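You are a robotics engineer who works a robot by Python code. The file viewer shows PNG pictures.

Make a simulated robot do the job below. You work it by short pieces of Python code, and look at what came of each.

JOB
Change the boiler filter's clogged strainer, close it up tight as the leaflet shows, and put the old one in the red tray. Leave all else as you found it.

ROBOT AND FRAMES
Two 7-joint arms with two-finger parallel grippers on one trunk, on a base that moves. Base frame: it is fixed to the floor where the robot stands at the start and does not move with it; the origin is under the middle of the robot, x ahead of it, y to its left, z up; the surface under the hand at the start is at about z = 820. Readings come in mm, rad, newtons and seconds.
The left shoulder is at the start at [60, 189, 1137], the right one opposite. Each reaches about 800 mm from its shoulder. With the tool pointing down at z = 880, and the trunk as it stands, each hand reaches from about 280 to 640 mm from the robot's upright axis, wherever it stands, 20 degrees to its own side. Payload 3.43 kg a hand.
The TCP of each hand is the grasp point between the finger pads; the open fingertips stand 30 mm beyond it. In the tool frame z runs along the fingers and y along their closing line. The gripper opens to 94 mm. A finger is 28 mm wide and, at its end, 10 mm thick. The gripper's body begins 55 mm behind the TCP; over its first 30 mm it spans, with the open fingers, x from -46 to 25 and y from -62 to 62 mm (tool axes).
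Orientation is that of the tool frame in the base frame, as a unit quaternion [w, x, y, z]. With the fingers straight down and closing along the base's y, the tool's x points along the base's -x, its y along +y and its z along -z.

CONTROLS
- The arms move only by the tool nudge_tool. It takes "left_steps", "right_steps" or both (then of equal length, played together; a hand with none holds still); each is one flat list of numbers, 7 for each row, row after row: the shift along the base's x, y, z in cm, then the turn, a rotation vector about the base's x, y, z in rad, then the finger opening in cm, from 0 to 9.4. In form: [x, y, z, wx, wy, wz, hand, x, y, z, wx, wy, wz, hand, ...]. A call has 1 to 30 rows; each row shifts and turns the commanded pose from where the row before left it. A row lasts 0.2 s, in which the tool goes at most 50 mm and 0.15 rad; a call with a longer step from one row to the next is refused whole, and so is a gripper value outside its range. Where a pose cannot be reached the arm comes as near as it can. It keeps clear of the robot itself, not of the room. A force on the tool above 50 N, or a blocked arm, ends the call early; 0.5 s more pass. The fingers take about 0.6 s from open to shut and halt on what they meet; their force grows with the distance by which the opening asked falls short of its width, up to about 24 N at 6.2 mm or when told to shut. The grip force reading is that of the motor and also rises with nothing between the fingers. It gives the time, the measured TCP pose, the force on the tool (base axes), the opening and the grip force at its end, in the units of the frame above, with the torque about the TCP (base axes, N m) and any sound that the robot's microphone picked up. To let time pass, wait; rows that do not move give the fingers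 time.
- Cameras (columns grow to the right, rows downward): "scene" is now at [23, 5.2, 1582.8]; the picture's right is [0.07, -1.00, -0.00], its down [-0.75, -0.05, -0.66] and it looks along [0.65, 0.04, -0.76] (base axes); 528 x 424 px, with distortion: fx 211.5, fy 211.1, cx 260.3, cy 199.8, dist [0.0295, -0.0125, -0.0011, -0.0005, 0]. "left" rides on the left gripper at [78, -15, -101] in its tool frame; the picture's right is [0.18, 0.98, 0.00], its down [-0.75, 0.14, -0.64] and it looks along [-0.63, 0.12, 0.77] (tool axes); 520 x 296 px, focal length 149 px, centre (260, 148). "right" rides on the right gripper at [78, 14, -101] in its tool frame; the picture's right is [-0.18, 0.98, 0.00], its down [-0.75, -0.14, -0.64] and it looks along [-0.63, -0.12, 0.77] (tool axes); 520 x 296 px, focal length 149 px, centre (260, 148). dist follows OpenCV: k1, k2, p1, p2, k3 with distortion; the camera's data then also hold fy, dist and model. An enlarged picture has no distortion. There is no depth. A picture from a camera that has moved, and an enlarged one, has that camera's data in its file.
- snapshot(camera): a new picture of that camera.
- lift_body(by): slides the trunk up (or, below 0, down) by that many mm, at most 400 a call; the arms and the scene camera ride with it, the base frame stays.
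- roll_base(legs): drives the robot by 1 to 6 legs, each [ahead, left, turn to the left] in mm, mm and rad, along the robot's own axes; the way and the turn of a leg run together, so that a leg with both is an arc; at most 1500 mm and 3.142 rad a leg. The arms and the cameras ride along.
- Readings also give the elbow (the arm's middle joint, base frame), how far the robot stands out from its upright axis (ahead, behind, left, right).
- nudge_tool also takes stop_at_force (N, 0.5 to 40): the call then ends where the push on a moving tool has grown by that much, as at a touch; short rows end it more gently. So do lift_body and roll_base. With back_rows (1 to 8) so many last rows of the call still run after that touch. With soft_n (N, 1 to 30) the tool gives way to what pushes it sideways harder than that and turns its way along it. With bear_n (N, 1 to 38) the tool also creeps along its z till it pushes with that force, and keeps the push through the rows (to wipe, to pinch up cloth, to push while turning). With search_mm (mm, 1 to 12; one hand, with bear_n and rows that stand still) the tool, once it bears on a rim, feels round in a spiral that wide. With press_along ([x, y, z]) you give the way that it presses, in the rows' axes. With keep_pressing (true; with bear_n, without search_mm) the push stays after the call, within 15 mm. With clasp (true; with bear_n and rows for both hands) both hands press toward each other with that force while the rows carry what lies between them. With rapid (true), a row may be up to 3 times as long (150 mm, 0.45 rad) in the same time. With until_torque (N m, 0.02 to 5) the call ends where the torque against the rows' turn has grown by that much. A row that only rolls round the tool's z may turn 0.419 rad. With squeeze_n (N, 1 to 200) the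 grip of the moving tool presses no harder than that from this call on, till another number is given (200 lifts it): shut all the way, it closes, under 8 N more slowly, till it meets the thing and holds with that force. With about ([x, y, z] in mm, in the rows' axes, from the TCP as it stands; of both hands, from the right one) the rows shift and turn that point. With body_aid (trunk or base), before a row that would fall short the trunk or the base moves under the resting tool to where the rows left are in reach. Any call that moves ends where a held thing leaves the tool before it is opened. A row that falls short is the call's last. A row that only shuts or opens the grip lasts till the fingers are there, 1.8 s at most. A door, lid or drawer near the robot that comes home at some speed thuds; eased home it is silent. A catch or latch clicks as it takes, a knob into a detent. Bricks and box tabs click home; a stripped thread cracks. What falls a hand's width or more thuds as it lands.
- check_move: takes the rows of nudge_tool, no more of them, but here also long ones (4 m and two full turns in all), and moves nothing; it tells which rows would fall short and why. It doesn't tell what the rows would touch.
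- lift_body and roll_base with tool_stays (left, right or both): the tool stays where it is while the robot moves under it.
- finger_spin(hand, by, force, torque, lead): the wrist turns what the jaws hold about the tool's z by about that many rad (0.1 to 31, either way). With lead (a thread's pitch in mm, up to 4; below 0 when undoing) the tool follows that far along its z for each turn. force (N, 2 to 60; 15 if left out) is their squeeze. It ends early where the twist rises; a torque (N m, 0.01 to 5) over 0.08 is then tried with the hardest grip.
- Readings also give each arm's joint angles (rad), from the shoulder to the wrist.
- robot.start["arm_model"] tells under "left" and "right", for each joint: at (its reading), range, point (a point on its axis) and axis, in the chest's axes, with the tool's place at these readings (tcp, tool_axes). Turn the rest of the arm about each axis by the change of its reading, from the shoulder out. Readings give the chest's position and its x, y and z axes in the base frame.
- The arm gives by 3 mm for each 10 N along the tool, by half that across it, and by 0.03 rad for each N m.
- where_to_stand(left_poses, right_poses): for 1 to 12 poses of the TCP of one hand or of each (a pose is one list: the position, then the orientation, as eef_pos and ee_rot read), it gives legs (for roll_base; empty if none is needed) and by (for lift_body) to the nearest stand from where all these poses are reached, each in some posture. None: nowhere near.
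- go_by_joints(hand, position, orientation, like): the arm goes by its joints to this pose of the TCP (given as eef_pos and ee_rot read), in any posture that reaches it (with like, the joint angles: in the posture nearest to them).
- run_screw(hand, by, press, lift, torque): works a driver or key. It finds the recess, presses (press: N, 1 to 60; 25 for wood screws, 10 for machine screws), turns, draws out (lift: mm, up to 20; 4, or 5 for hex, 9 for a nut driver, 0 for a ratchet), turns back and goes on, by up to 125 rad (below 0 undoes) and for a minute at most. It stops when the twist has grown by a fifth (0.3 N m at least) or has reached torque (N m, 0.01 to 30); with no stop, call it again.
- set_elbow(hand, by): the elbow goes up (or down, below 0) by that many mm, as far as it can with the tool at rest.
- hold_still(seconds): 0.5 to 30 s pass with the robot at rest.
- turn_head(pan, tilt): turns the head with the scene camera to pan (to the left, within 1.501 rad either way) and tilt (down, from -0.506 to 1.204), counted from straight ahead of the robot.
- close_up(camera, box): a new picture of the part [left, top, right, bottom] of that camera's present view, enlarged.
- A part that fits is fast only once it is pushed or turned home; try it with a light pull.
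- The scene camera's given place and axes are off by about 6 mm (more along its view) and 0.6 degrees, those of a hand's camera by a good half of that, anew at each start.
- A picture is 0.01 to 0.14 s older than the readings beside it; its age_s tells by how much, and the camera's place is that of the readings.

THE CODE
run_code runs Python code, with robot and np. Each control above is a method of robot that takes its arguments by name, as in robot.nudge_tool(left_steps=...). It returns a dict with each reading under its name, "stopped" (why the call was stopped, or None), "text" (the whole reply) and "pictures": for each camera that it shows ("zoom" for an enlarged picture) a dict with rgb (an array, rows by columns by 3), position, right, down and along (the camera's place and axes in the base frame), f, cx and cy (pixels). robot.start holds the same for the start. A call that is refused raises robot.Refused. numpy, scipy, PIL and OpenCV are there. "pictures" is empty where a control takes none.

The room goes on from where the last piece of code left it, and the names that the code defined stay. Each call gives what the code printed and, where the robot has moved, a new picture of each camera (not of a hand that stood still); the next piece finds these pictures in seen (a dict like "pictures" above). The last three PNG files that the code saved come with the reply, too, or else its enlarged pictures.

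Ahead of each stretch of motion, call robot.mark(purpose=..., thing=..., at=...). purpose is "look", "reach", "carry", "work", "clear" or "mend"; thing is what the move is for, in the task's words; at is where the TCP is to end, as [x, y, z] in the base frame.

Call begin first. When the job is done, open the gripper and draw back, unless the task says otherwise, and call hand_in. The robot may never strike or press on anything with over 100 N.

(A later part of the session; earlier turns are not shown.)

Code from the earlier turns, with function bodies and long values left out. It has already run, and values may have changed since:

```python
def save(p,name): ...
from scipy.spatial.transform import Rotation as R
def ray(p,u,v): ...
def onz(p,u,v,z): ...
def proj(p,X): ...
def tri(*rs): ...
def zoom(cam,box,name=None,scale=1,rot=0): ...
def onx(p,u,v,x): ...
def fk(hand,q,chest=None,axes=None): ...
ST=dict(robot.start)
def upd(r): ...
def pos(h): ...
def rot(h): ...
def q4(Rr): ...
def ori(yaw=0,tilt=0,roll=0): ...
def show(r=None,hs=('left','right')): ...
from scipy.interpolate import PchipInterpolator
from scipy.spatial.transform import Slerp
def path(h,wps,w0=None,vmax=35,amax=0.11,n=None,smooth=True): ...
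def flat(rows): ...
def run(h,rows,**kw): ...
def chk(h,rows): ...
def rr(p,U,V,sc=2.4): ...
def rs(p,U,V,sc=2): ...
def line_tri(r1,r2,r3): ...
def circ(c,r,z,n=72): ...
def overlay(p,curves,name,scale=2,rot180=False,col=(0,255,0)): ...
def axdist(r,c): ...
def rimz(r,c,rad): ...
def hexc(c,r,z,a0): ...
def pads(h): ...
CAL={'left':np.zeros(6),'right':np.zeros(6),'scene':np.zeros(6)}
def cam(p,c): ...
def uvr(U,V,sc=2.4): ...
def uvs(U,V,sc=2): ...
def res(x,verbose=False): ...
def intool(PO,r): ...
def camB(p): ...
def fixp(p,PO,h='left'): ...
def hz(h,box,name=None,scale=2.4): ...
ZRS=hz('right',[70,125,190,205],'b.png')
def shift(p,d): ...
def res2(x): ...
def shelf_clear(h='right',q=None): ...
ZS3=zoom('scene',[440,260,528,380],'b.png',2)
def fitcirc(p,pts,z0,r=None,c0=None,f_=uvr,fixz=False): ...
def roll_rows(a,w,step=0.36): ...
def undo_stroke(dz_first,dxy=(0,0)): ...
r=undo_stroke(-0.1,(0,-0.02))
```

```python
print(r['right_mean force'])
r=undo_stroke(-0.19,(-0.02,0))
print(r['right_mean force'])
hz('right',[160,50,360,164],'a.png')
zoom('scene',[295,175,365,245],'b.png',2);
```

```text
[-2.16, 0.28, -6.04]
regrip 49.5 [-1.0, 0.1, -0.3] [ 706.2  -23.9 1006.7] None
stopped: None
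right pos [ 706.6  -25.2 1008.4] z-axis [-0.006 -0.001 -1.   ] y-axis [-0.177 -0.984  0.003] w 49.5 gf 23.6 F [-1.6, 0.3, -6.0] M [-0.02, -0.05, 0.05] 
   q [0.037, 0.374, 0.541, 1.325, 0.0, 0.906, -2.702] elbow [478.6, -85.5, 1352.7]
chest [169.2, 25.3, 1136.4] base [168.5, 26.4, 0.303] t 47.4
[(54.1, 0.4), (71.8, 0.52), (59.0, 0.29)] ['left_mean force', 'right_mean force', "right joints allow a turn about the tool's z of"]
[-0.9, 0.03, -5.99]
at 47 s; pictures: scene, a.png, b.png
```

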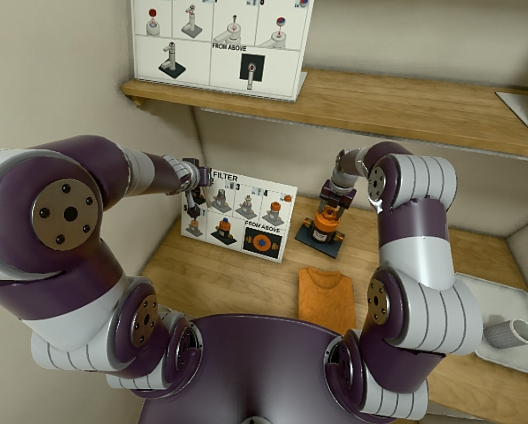

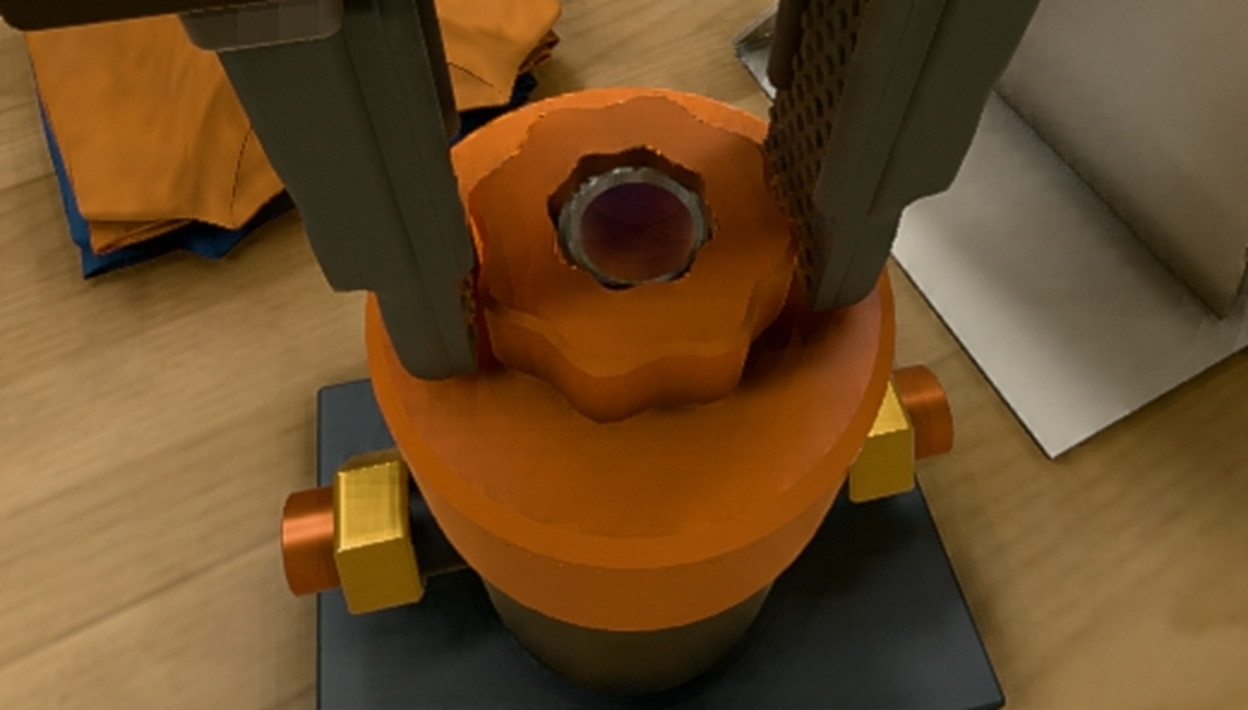

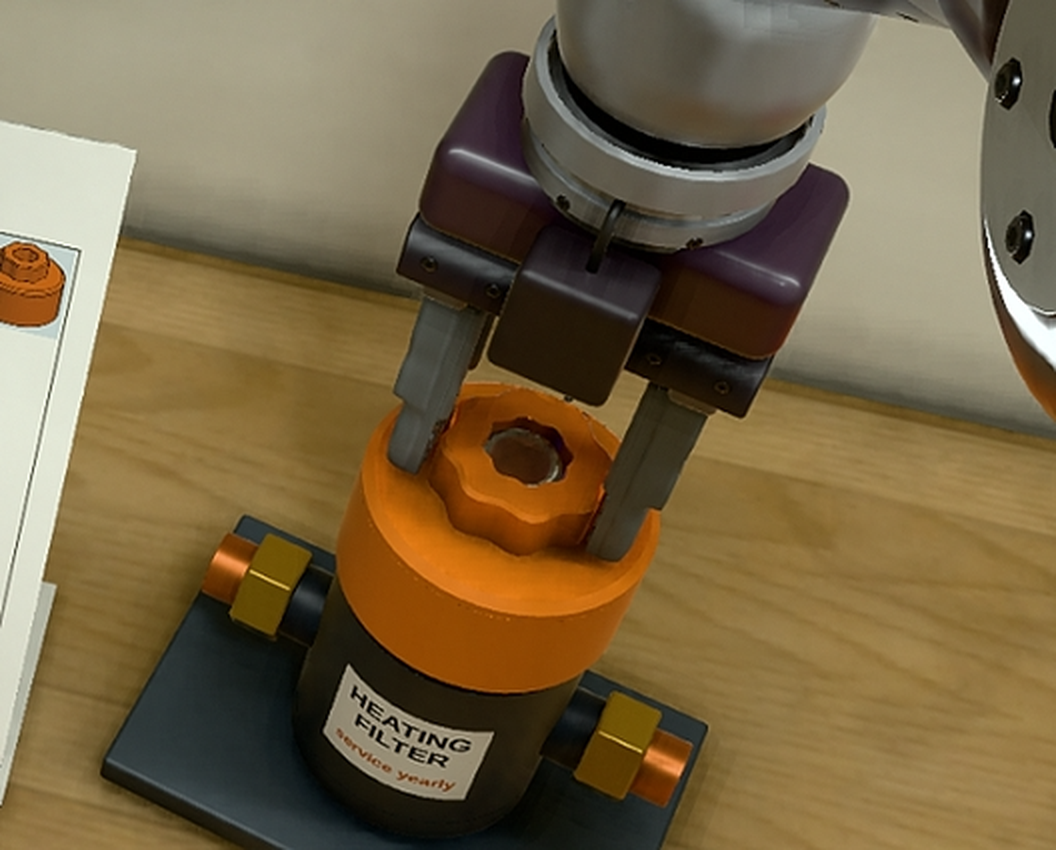

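```python
r=undo_stroke(-0.25,(-0.01,0))
print(r['right_mean force'])
hz('right',[160,50,360,164],'a.png')
zoom('scene',[295,175,365,245],'b.png',2);
```

```text
regrip 49.5 [-1.2, 0.8, -0.9] [ 703.6  -25.2 1007.4] None
stopped: None
right pos [ 705.1  -23.8 1011.9] z-axis [-0.002 -0.002 -1.   ] y-axis [-0.181 -0.983  0.002] w 49.5 gf 24.2 F [-0.6, -0.2, -0.9] M [0.01, 0.0, 0.02] 
   q [0.037, 0.384, 0.506, 1.347, 0.0, 0.906, -2.7] elbow [478.2, -84.8, 1359.9]
chest [168.9, 25.4, 1136.5] base [168.5, 26.5, 0.303] t 53.5
[(51.4, 0.42), (69.1, 0.54), (56.4, 0.31)] ['left_mean force', 'right_mean force', "right joints allow a turn about the tool's z of"]
[1.17, -0.69, -3.02]
at 53 s; pictures: scene, right, a.png, b.png
```

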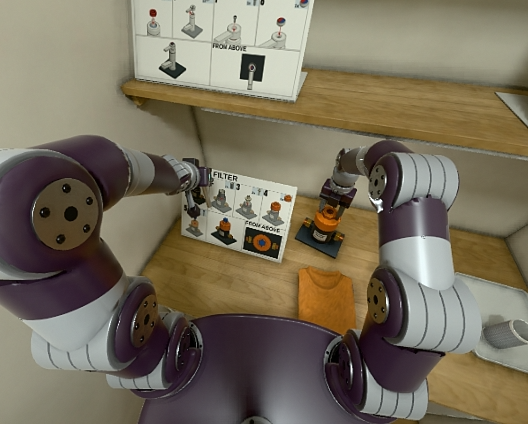

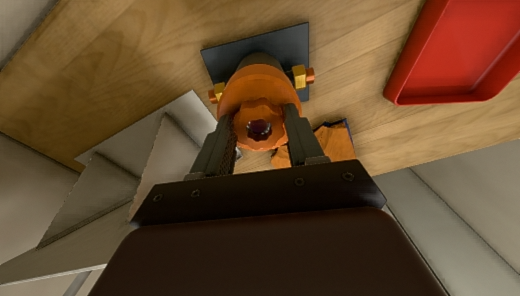

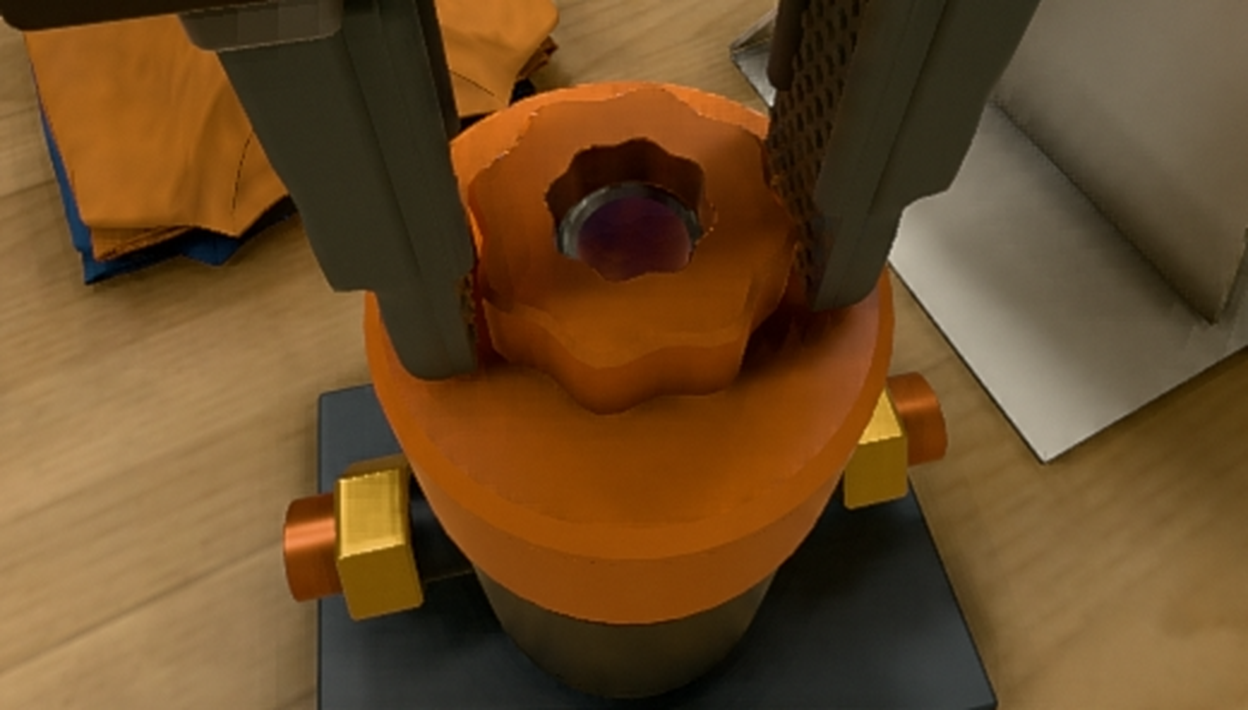

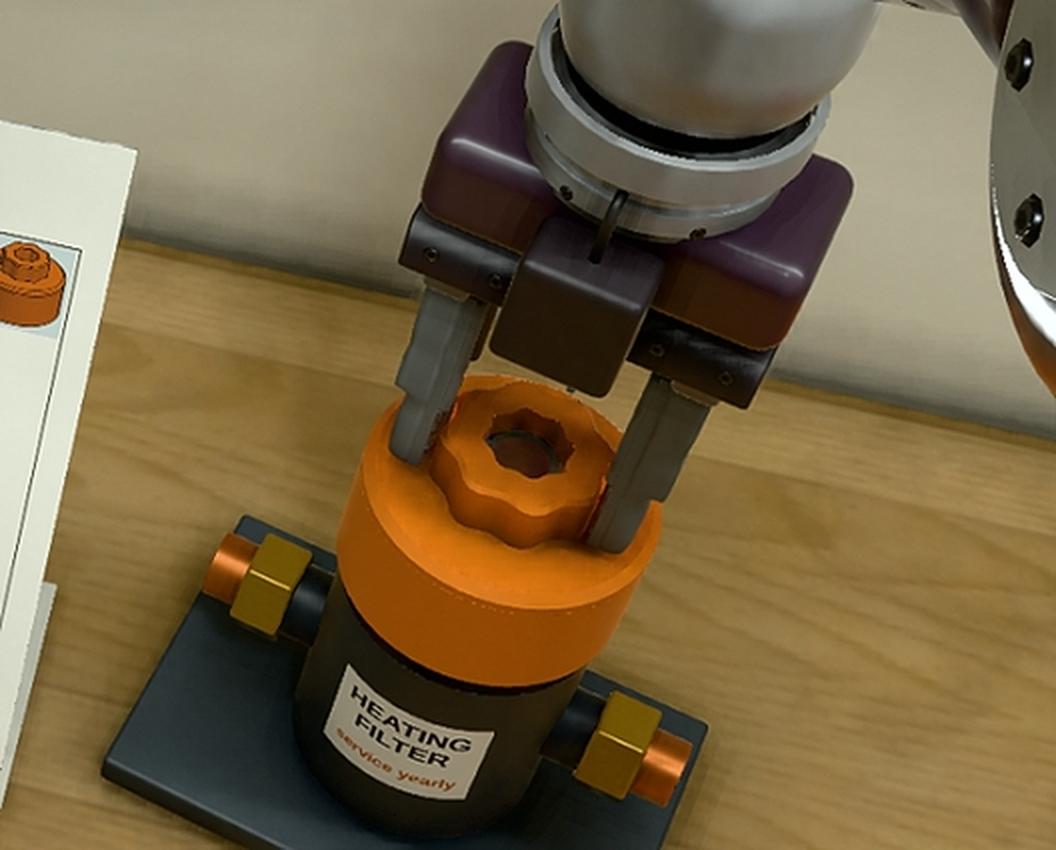

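```python
CAP_FREE=(pos('right'),rot('right')); ZCAPFREE=hz('right',[160,50,360,164])
az=np.radians(15); U_=np.array([np.cos(az),np.sin(az),0]); V_=np.array([-np.sin(az),np.cos(az),0])
def sz_rows(seq,w=0):
    seq=np.array(seq,float); d=np.diff(seq,axis=0)
    return [list((U_*a+np.array([0,0,b]))/10)+list(-np.radians(c)*V_)+[w] for a,b,c in d]
EXIT1=[(0,0,0),(0,3,0),(0,6,0),(-1.2,10.5,1.7),(-2.5,15,3.5),(-5.5,20,5.7),(-9,25,8)]
robot.mark(purpose='carry',thing='cap of the boiler filter',at=[670,-182,900])
r=run('right',sz_rows(EXIT1),stop_at_force=6); show(r,['right']); print(shelf_clear())
hz('right',[160,50,360,164],'a.png')
zoom('scene',[295,175,365,245],'b.png',2);
```

```text
stopped: None
right pos [ 694.7  -27.7 1036.8] z-axis [ 0.129  0.034 -0.991] y-axis [-0.18  -0.982 -0.057] w 49.5 gf 23.9 F [-1.5, 0.3, -0.5] M [0.01, 0.0, -0.01] 
   q [0.038, 0.213, 0.553, 1.482, -0.002, 0.756, -2.698] elbow [444.6, -97.8, 1383.1]
chest [168.5, 25.1, 1136.4] base [168.6, 26.4, 0.303] t 55.2
[(56.2, 0.65), (74.1, 0.77), (61.0, 0.54)]
at 55 s; pictures: scene, right, a.png, b.png
```

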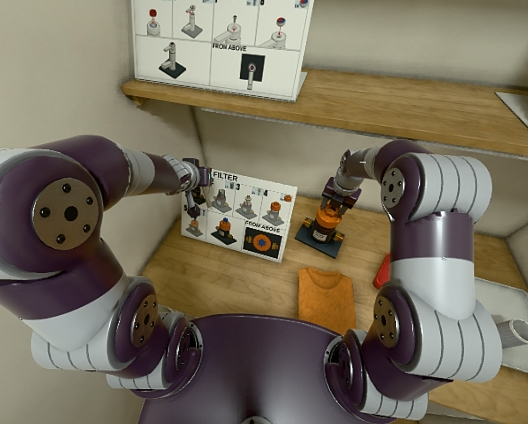

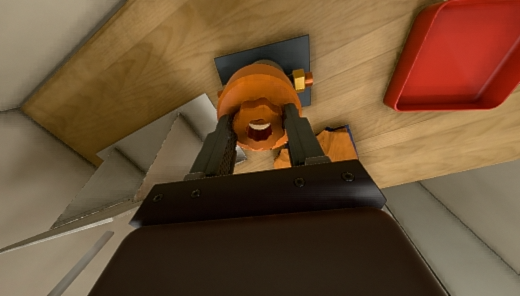

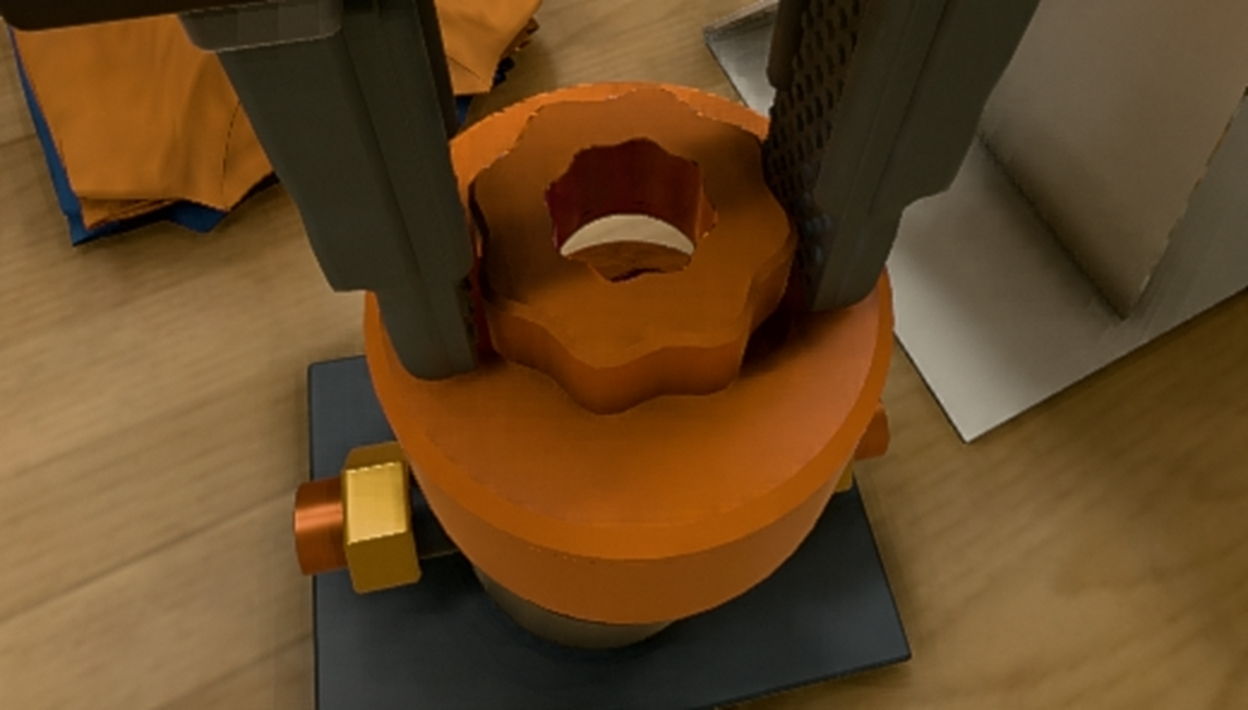

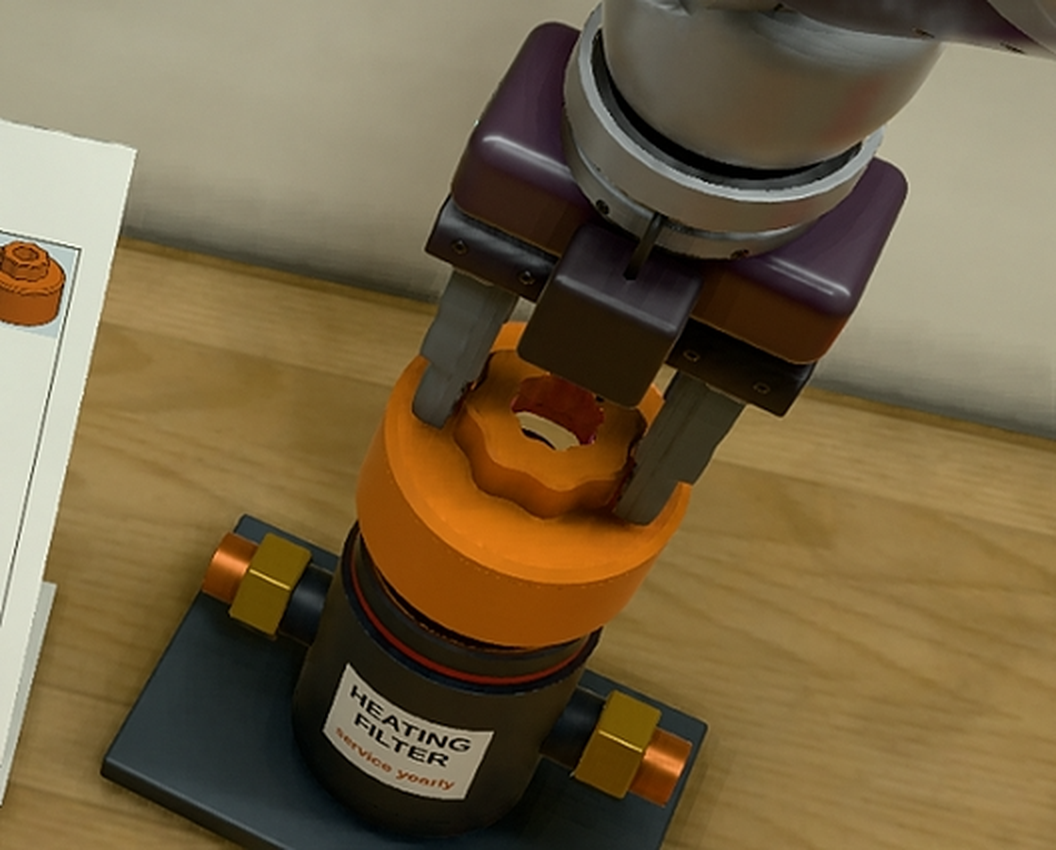

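```python
CMD={}
def path(h,wps,w0=None,vmax=35,amax=0.11,n=None,smooth=True,ease=0.5,start=None):
    p0,R0=start if start is not None else CMD.get(h,(pos(h),rot(h)))
    P=[np.array(p0,float)]+[np.array(w[0],float) for w in wps]
    Rs=[R0]+[w[1] for w in wps]
    W=[ST[h+'_width'] if w0 is None else w0]+[w[2] for w in wps]
    W=[min(94,max(0,w)) for w in W]
    L=[max(np.linalg.norm(P[i+1]-P[i])/vmax,(Rs[i+1]*Rs[i].inv()).magnitude()/amax,0.3) for i in range(len(wps))]
    T=np.concatenate([[0],np.cumsum(L)])
    if n is None: n=int(np.ceil(T[-1]*(1+ease/2)))+1
    s=np.linspace(0,1,n+1); e=(1-ease)*s+ease*(3*s*s-2*s**3); t=np.clip(e*T[-1],0,T[-1])
    pp=PchipInterpolator(T,np.array(P))(t) if (smooth and len(P)>2) else np.stack([np.interp(t,T,np.array(P)[:,k]) for k in range(3)],1)
    rr_=Slerp(T,R.concatenate(Rs))(t); ww=np.interp(t,T,W)
    return np.array([list((pp[i+1]-pp[i])/10)+list((rr_[i+1]*rr_[i].inv()).as_rotvec())+[ww[i+1]/10] for i in range(n)])
def run(h,rows,**kw):
    r=upd(robot.nudge_tool(**{h+'_steps':flat(rows)},**kw))
    if h in CMD and not r['stopped'] and not any(k in kw for k in('bear_n','soft_n')):
        p,Rr=CMD[h]
        for row in np.array(rows): p=p+row[:3]*10; Rr=R.from_rotvec(row[3:6])*Rr
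        CMD[h]=(p,Rr)
    else: CMD[h]=(pos(h),rot(h))
    ex={k:v for k,v in r.items() if k not in robot.start and 'allow' not in k and not k.startswith(('left' if h=='right' else 'right'))}
    if ex: print(ex)
    return r
F_=np.array([705.2,-24.7,1011.5]); YF=np.radians(169.5)
def cap_pose(s,z,th,yaw=YF,lat=0): return (F_+U_*s+V_*lat+[0,0,z],R.from_rotvec(-np.radians(th)*V_)*ori(yaw),0)
CMD['right']=cap_pose(-9,25,8)[:2]; print(CMD['right'][0],pos('right'),(CMD['right'][1]*rot('right').inv()).as_rotvec())
PARK=np.array([672,-184,900.5])
def tl(th,yaw): return R.from_rotvec(-np.radians(th)*V_)*ori(np.radians(yaw))
rows1=path('right',[cap_pose(-21,50,15),cap_pose(-45,70,18)],w0=0,vmax=12,ease=0.2)
rows2=path('right',[([660,-130,1072],tl(16,125),0),([670,-180,1000],tl(6,55),0),(PARK+[0,0,12],ori(np.radians(-10.5)),0)],w0=0,start=cap_pose(-45,70,18)[:2],amax=0.125,ease=0.3)
print(len(rows1),len(rows2),np.linalg.norm(rows2[:,3:6],axis=1).max())
r=run('right',rows1); show(r,['right']); print(shelf_clear())
zoom('scene',[295,175,365,245],'b.png',2);
chk('right',rows2)
```

```text
[ 696.507  -27.029 1036.5  ] [ 694.7  -27.7 1036.8] [ 0.002 -0.005  0.002]
7 31 0.1171141384358247
stopped: None
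right pos [ 660.9  -35.5 1080.4] z-axis [ 0.295  0.08  -0.952] y-axis [-0.159 -0.978 -0.132] w 49.5 gf 24.3 F [-0.2, -0.2, -1.9] M [0.01, -0.01, -0.02] 
   q [0.037, -0.079, 0.599, 1.716, 0.0, 0.595, -2.697] elbow [374.2, -113.1, 1414.0]
chest [167.6, 26.8, 1136.4] base [168.6, 26.4, 0.303] t 56.9
[(74.0, 1.0), (97.4, 1.0), (77.5, 0.97)]
Traceback (most recent call last):
  File "code43", line 36, in <module>
    chk('right',rows2)
    ~~~^^^^^^^^^^^^^^^
  File "code7", line 42, in chk
    r=robot.check_move(**{h+'_steps':flat(rows)}); print(r['text']); return r
Refused: steps must be a list of 7 to 210 entries
at 57 s; pictures: scene, right, b.png
```

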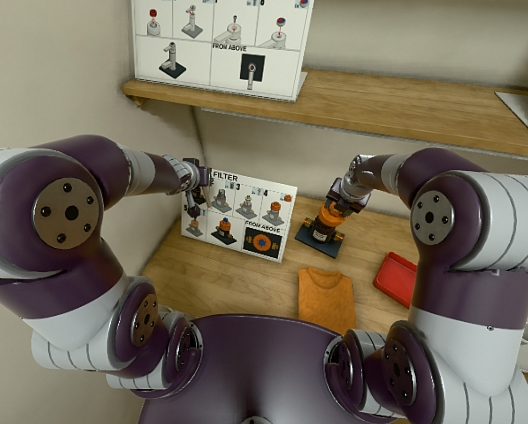

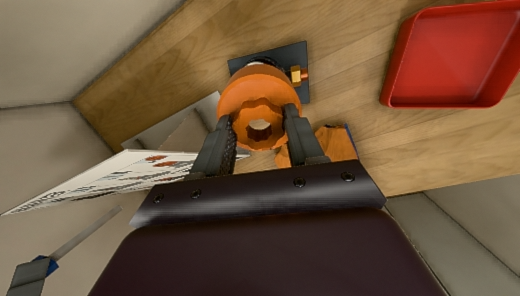

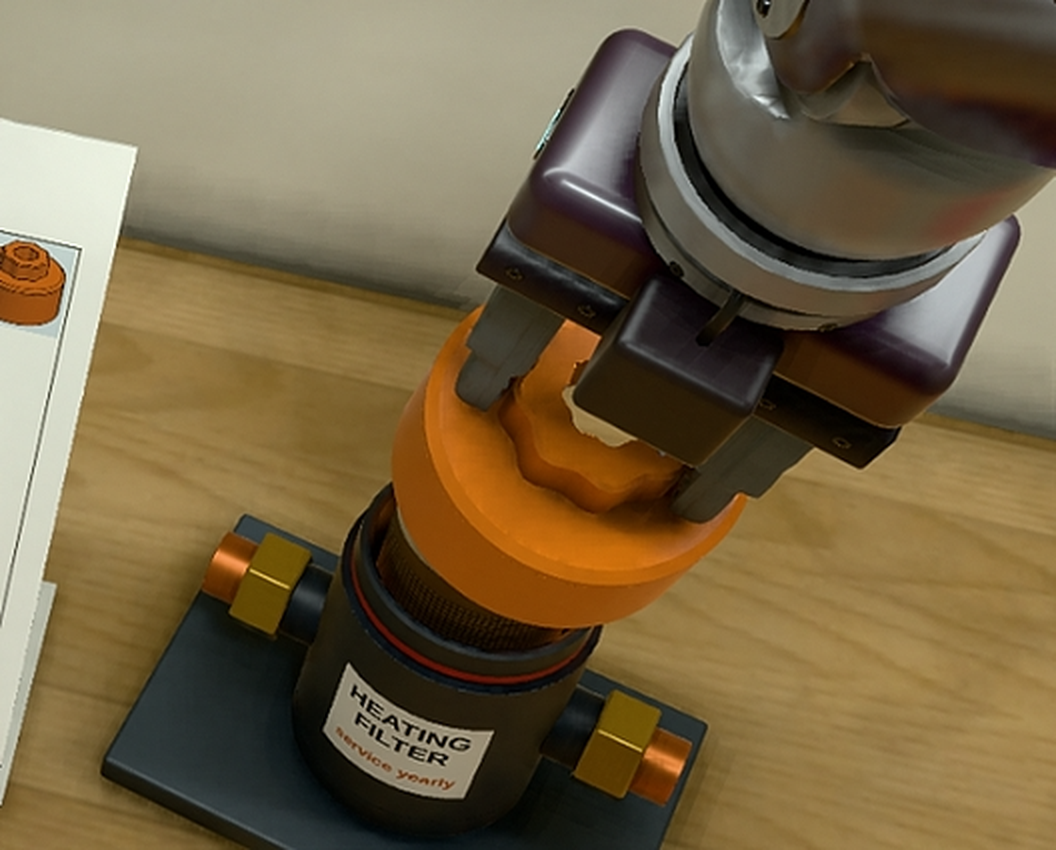

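```python
rows2=path('right',[([660,-130,1072],tl(16,125),0),([670,-180,1000],tl(6,55),0),(PARK+[0,0,12],ori(np.radians(-10.5)),0)],w0=0,ease=0.3,n=27)
print(np.linalg.norm(rows2[:,3:6],axis=1).max())
r=chk('right',rows2)
if 'every row' in r['text']:
    r=run('right',rows2); show(r,['right'])
    ZR9=hz('right',[160,50,360,164],'a.png')
    ZS4=zoom('scene',[295,185,365,250],'b.png',2);
```

```text
0.1344585722296744
every row is in reach
stopped: None
right pos [ 671.6 -183.8  912.3] z-axis [ 0.004  0.002 -1.   ] y-axis [0.177 0.984 0.002] w 49.5 gf 24.5 F [-0.6, 0.0, -1.0] M [-0.02, -0.01, -0.02] 
   q [0.417, 0.414, 0.651, 1.524, 0.003, 0.548, 0.056] elbow [497.2, -164.9, 1328.6]
chest [167.4, 24.7, 1135.4] base [168.6, 26.4, 0.303] t 62.7
at 63 s; pictures: scene, right, a.png, b.png
```

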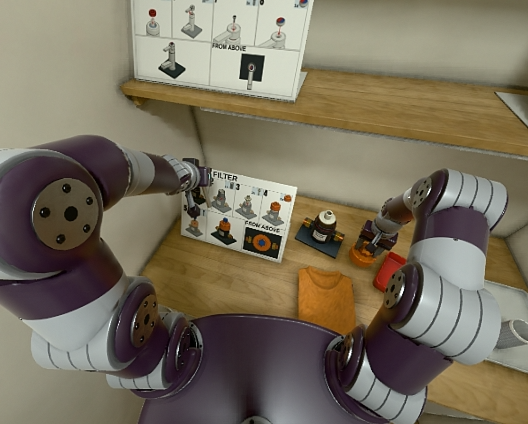

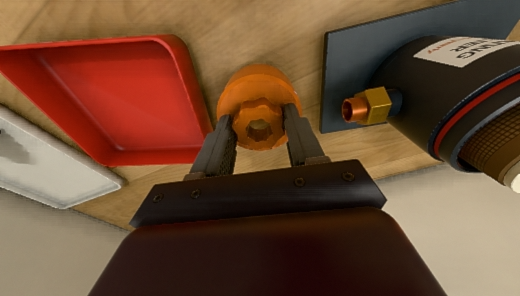

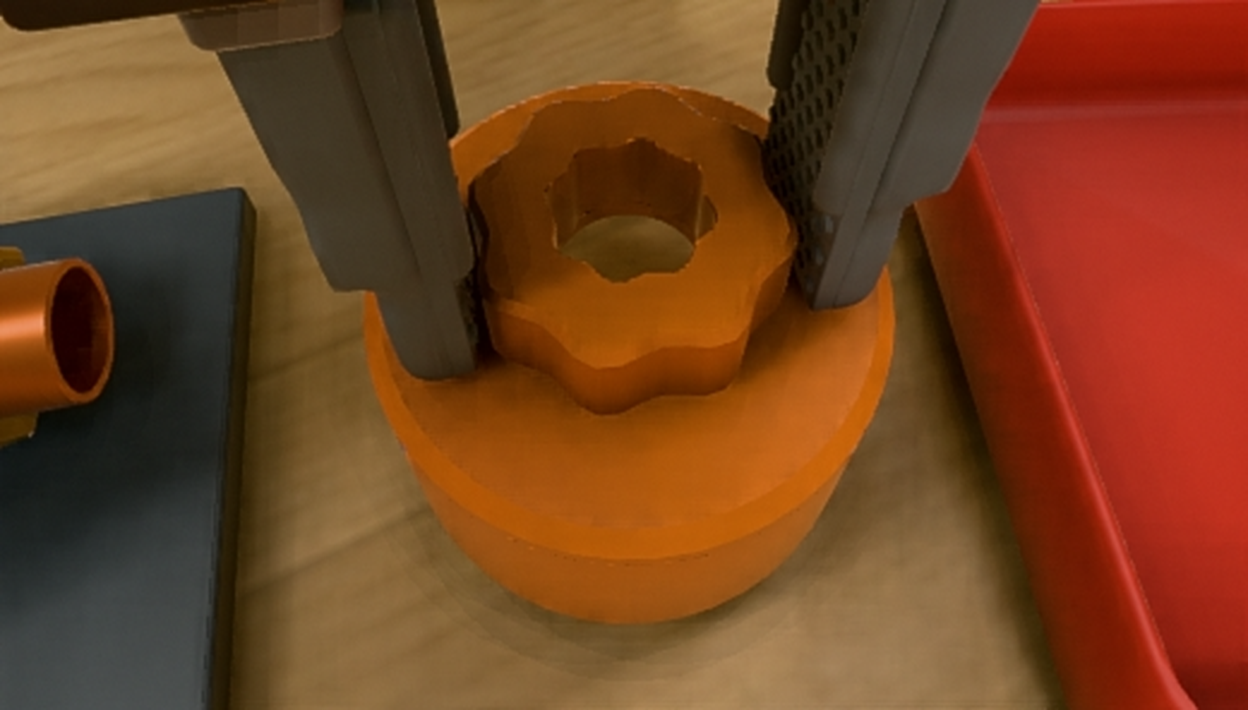

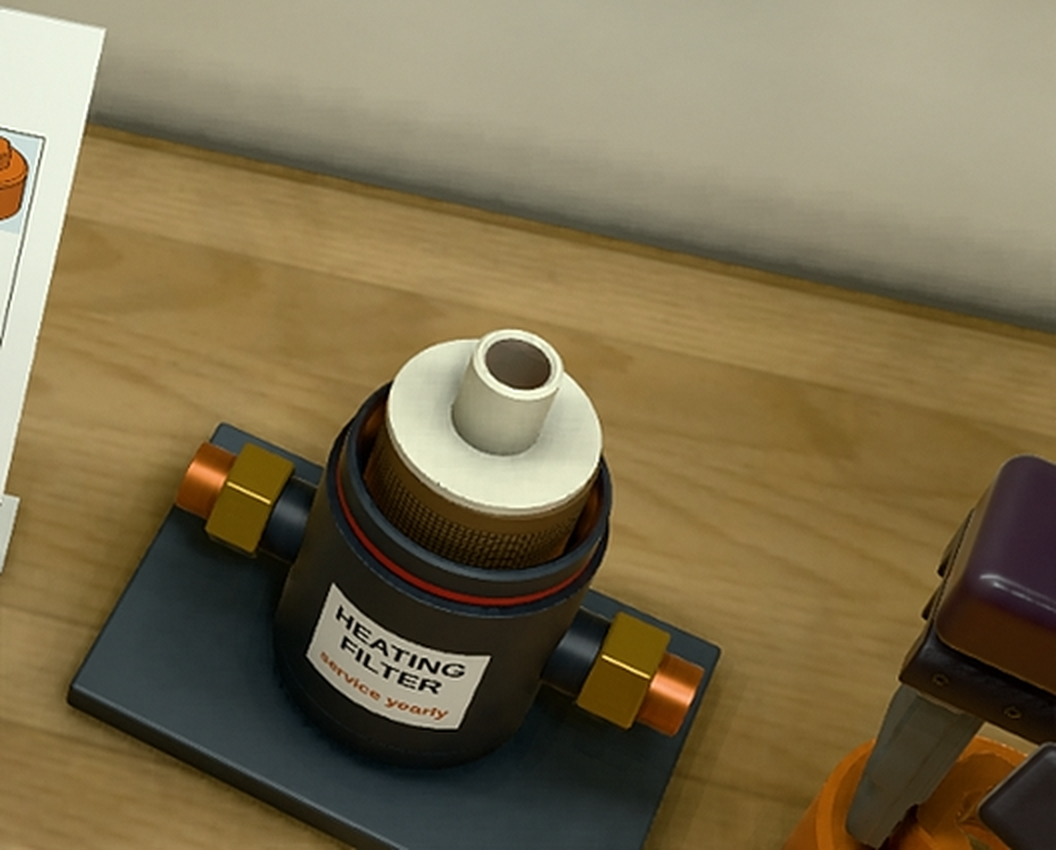

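```python
r=run('right',[[0,0,-0.3,0,0,0,0]]*3+[[0,0,-0.15,0,0,0,0]]*7,stop_at_force=3); show(r,['right'])
ZR10=hz('right',[380,30,520,200],'a.png')
ZS5=cam(zoom('scene',[295,185,365,250]),CAL['scene'])
ZS6=cam(zoom('scene',[470,290,528,370],'b.png',2),CAL['scene'])
print('flange',fitcirc(ZS5,[(387,405),(410,362),(455,340),(580,390),(602,440),(585,485),(510,508),(440,485),(400,445)],961,f_=uvs,fixz=True))
print('neck',fitcirc(ZS5,[(476,362),(515,330),(563,370),(525,399),(490,387),(550,342)],989,f_=uvs,fixz=True))
print('strainer',fitcirc(cam(ZS3,CAL['scene']),[(775,435),(805,410),(890,440),(950,505),(967,555),(935,584),(850,560),(790,490)],943,f_=uvs,fixz=True))
print(fitcirc(ZRS,[(610,110),(675,83),(790,112),(845,175),(785,205),(670,172)],943,fixz=True))
print('bottom',fitcirc(ZRS,[(414,378),(440,420),(500,455),(545,462),(590,448)],825,fixz=True))
```

```text
{'stopped in row 10 (right hand)': "the force on the tool changed by as much as was asked; the commanded pose now lies on the row's line, as far along as the tool got"}
stopped: stopped in row 10 (right hand): the force on the tool changed by as much as was asked; the commanded pose now lies on the row's line, as far along as the tool got
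right pos [ 671.6 -184.5  896. ] z-axis [ 0.006 -0.001 -1.   ] y-axis [0.183 0.983 0.001] w 49.5 gf 23.1 F [0.2, 0.6, -0.2] M [-0.02, 0.0, -0.01] 
   q [0.419, 0.45, 0.663, 1.506, 0.003, 0.517, 0.063] elbow [504.4, -163.2, 1320.4]
chest [167.2, 24.8, 1135.4] base [168.6, 26.4, 0.303] t 65.2
flange (array([704.424, -24.409,  28.944]), np.float64(0.43442774070542356))
neck (array([703.168, -24.55 ,  11.885]), np.float64(0.5467661493386089))
strainer (array([ 539.356, -563.099,   28.608]), np.float64(2.088147942035949))
(array([ 534.923, -550.563,   27.771]), np.float64(1.0171007710043263))
bottom (array([ 547.654, -572.138,   28.394]), np.float64(0.3698470992955123))
at 65 s; pictures: scene, right, a.png, b.png
```

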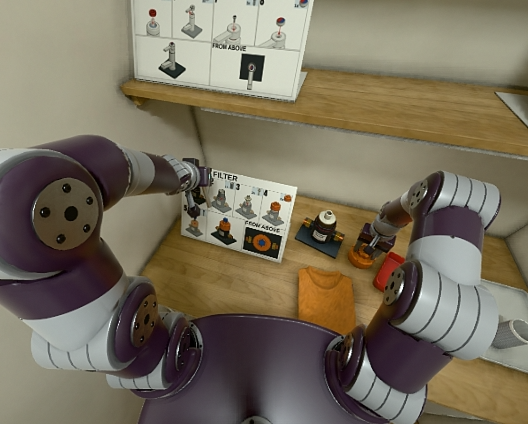

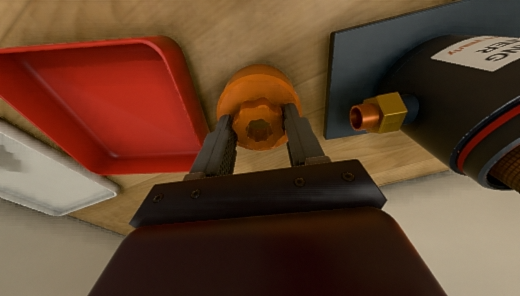

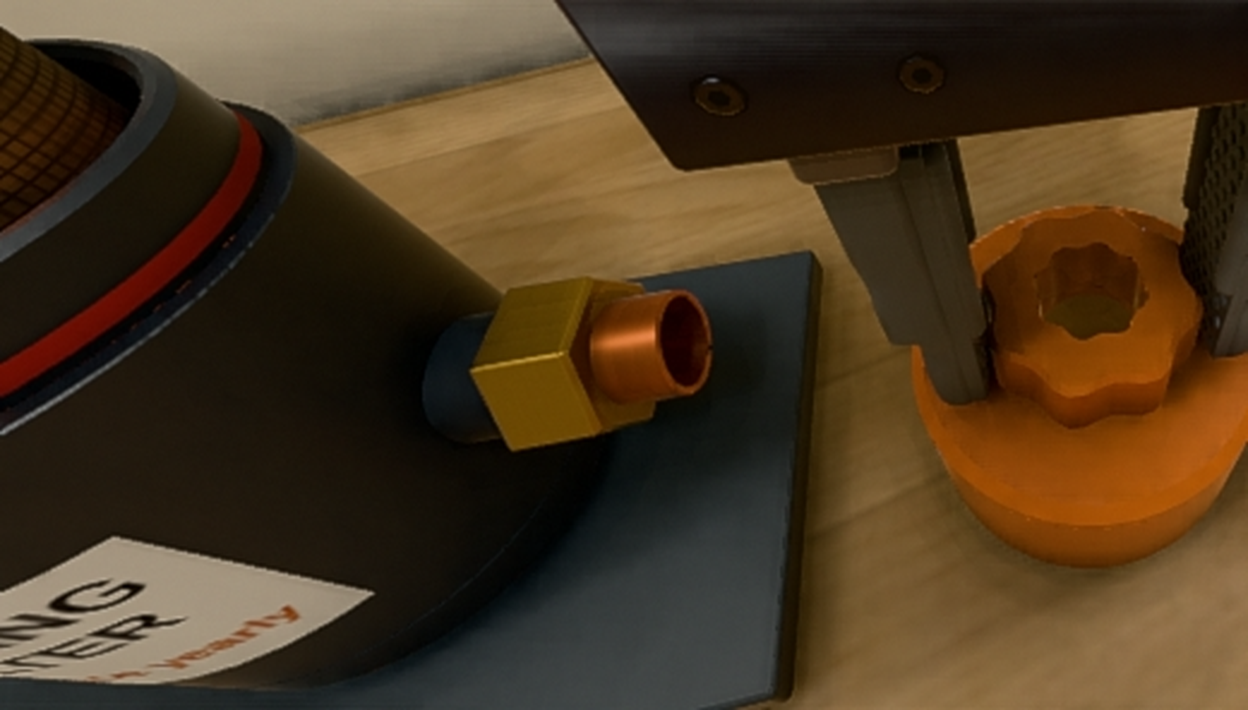

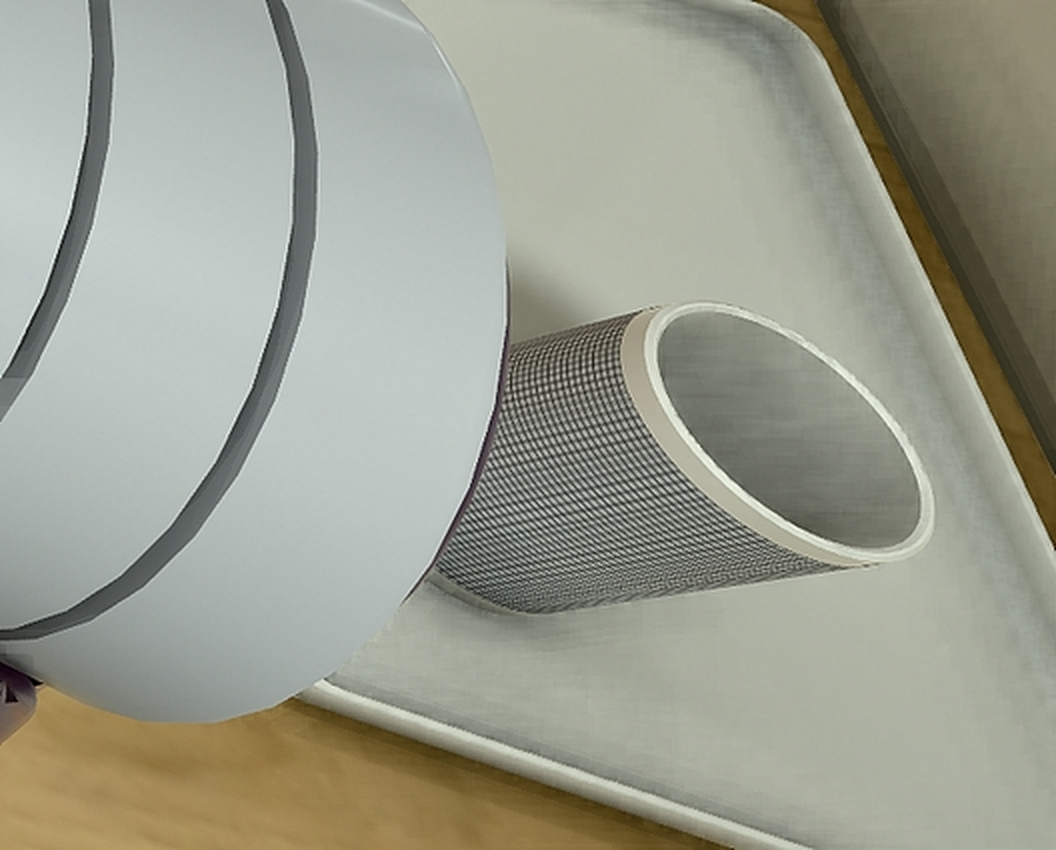

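```python
PARK=np.array([672,-184,896.3]); CMD['right']=(PARK.copy(),ori(np.radians(-10.5))); ZPARK=hz('right',[160,50,360,164])
C=np.array([705.3,-25.0])
print('rim',fitcirc(ZS5,[(341,470),(365,527),(440,576),(520,587),(585,553),(606,500)],937,f_=uvs,fixz=True), 'flange z',fitcirc(ZS5,[(387,405),(410,362),(455,340),(580,390),(602,440),(585,485),(510,508),(440,485),(400,445)],961,f_=uvs,r=29))
TS=0.55; RS=ori(az,TS); tS=RS.apply([0,0,1])
GS=np.array([C[0],C[1],974.])-7*U_
preS=GS-62*tS
robot.mark(purpose='clear',thing='cap of the boiler filter',at=(PARK+[0,0,35]).tolist())
r=run('right',[[0,0,0,0,0,0,6.6]])
rows=path('right',[(PARK+[0,0,38],ori(np.radians(-10.5)),70),([657,-125,1012],ori(0.08,0.33),76),(preS,RS,76)],w0=66,vmax=28)
chk('right',rows); print(len(rows),preS)
robot.mark(purpose='reach',thing='clogged strainer',at=GS.tolist())
r=run('right',rows); show(r,['right']); print(shelf_clear())
ZR11=hz('right',[170,25,350,128],'a.png')
```

```text
rim (array([702.464, -24.051,  36.974]), np.float64(0.4228326622689025)) flange z (array([705.367, -24.521, 959.862]), np.float64(0.4360873222184516))
{'right_mean force': [-0.13, -0.06, 0.25]}
every row is in reach
12 [ 667.236  -35.199 1026.857]
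stopped: None
right pos [ 667.1  -34.3 1027.4] z-axis [ 0.506  0.138 -0.851] y-axis [-0.257  0.967  0.004] w 75.5 gf 0.1 F [-0.2, -0.3, -0.2] M [-0.01, 0.03, -0.01] 
   q [0.044, -0.087, 0.719, 1.897, 0.124, 0.059, -0.126] elbow [382.9, -111.5, 1406.7]
chest [167.3, 26.4, 1138.5] base [168.6, 26.4, 0.303] t 68.7
[(146.5, 0.76), (169.8, 0.84), (145.5, 0.64)]
at 69 s; pictures: scene, right, a.png
```

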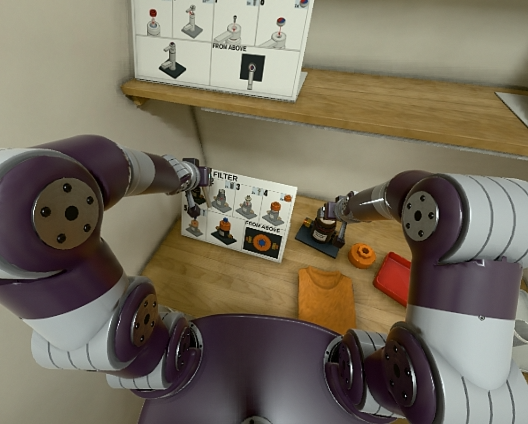

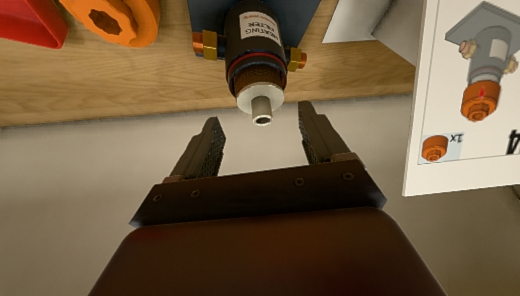

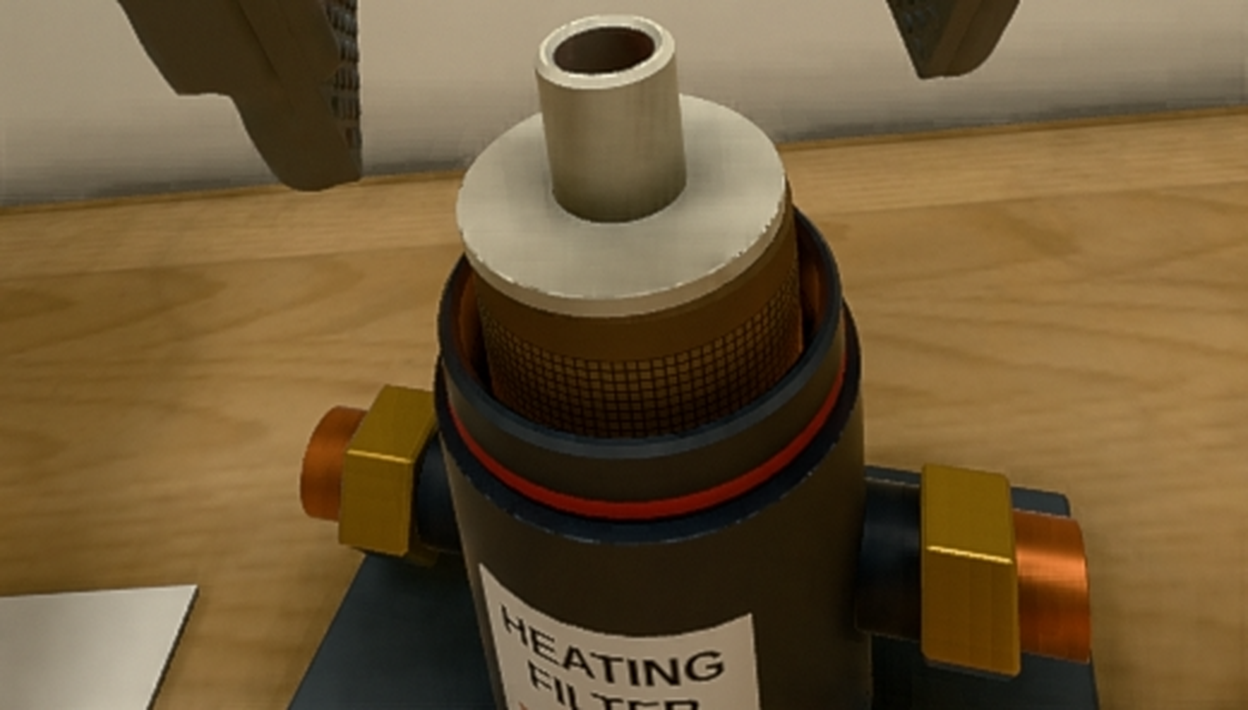

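```python
def sdist(r,c):
    o,d=r; n=np.array([-d[1],d[0]]); n/=np.linalg.norm(n); return (o[:2]-np.array(c))@n
for nm,pts_ in dict(flange=[(457,205),(788,185)],band=[(470,262),(794,225)],strainer=[(490,385),(802,345)],rim=[(438,330),(841,300)],neck=[(538,90),(679,80)]).items():
    d=[sdist(rr(ZR11,*uv),C) for uv in pts_]; print(nm,d,'r',(d[0]-d[1])/2,'off',(d[0]+d[1])/2)
print('flange',fitcirc(ZR11,[(457,205),(480,155),(535,117),(700,98),(760,128),(787,178),(750,245),(630,300),(520,280),(470,240)],960,r=28.8))
print('rim',fitcirc(ZR11,[(439,325),(470,400),(540,443),(640,457),(740,425),(815,365),(840,300),(825,240),(455,270)],935,r=37))
print('neck',fitcirc(ZR11,[(536,62),(610,15),(676,45),(605,88),(560,82),(655,75)],988,r=12))
print('z rim',rimz(rr(ZR11,640,457),C,37),'z flange top',rimz(rr(ZR11,630,300),C,28.8),'z flange bottom',rimz(rr(ZR11,630,317),C,28.8))
print(CMD['right'][0],pos('right'))
```

```text
flange [np.float64(32.09167142140206), np.float64(-26.0126462885665)] r 29.05215885498428 off 3.0395125664177804
band [np.float64(31.674519111698977), np.float64(-26.643642216767027)] r 29.159080664233002 off 2.515438447465975
strainer [np.float64(32.12153457424201), np.float64(-26.81722925736952)] r 29.469381915805766 off 2.652152658436247
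rim [np.float64(39.16326036209111), np.float64(-34.24425796147241)] r 36.70375916178176 off 2.459501200309351
neck [np.float64(15.523631643824748), np.float64(-8.631802732975453)] r 12.0777171884001 off 3.4459144554246475
flange (array([704.189, -21.934, 962.307]), np.float64(0.781329178390223))
rim (array([706.787, -22.14 , 937.302]), np.float64(0.47230594154891037))
neck (array([701.992, -22.497, 989.697]), np.float64(0.470083616206713))
z rim 938.7715795054737 z flange top 960.8531934898372 z flange bottom 957.6337827134957
[ 667.236  -35.199 1026.857] [ 667.1  -34.3 1027.4]
at 69 s; pictures: none, as the robot has not moved
```

```python
d=GS+2.6*V_+[0,0,0.5]-pos('right')
tg=CMD['right'][0]+d; print(tg)
rows=path('right',[(tg,RS,70)],w0=76,vmax=14)
r=run('right',rows); show(r,['right'])
ZR12=hz('right',[170,50,350,153],'a.png')
for nm,pts_ in dict().items(): pass
overlay(ZR12,[circ(C+2.6*V_[:2],29,961),circ(C+2.6*V_[:2],36.8,938)]+pads('right'),'a.png',2.4,True)
```

```text
[698.002 -25.2   973.957]
stopped: None
right pos [697.5 -25.7 974.5] z-axis [ 0.506  0.139 -0.852] y-axis [-0.26   0.966  0.003] w 69.8 gf 0.1 F [-0.5, 0.9, 0.2] M [-0.03, 0.03, 0.01] 
   q [0.038, -0.007, 0.965, 1.616, 0.218, 0.014, -0.218] elbow [424.4, -99.4, 1356.6]
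chest [167.3, 26.4, 1138.5] base [168.6, 26.4, 0.303] t 70.6
at 71 s; pictures: scene, right, a.png
```

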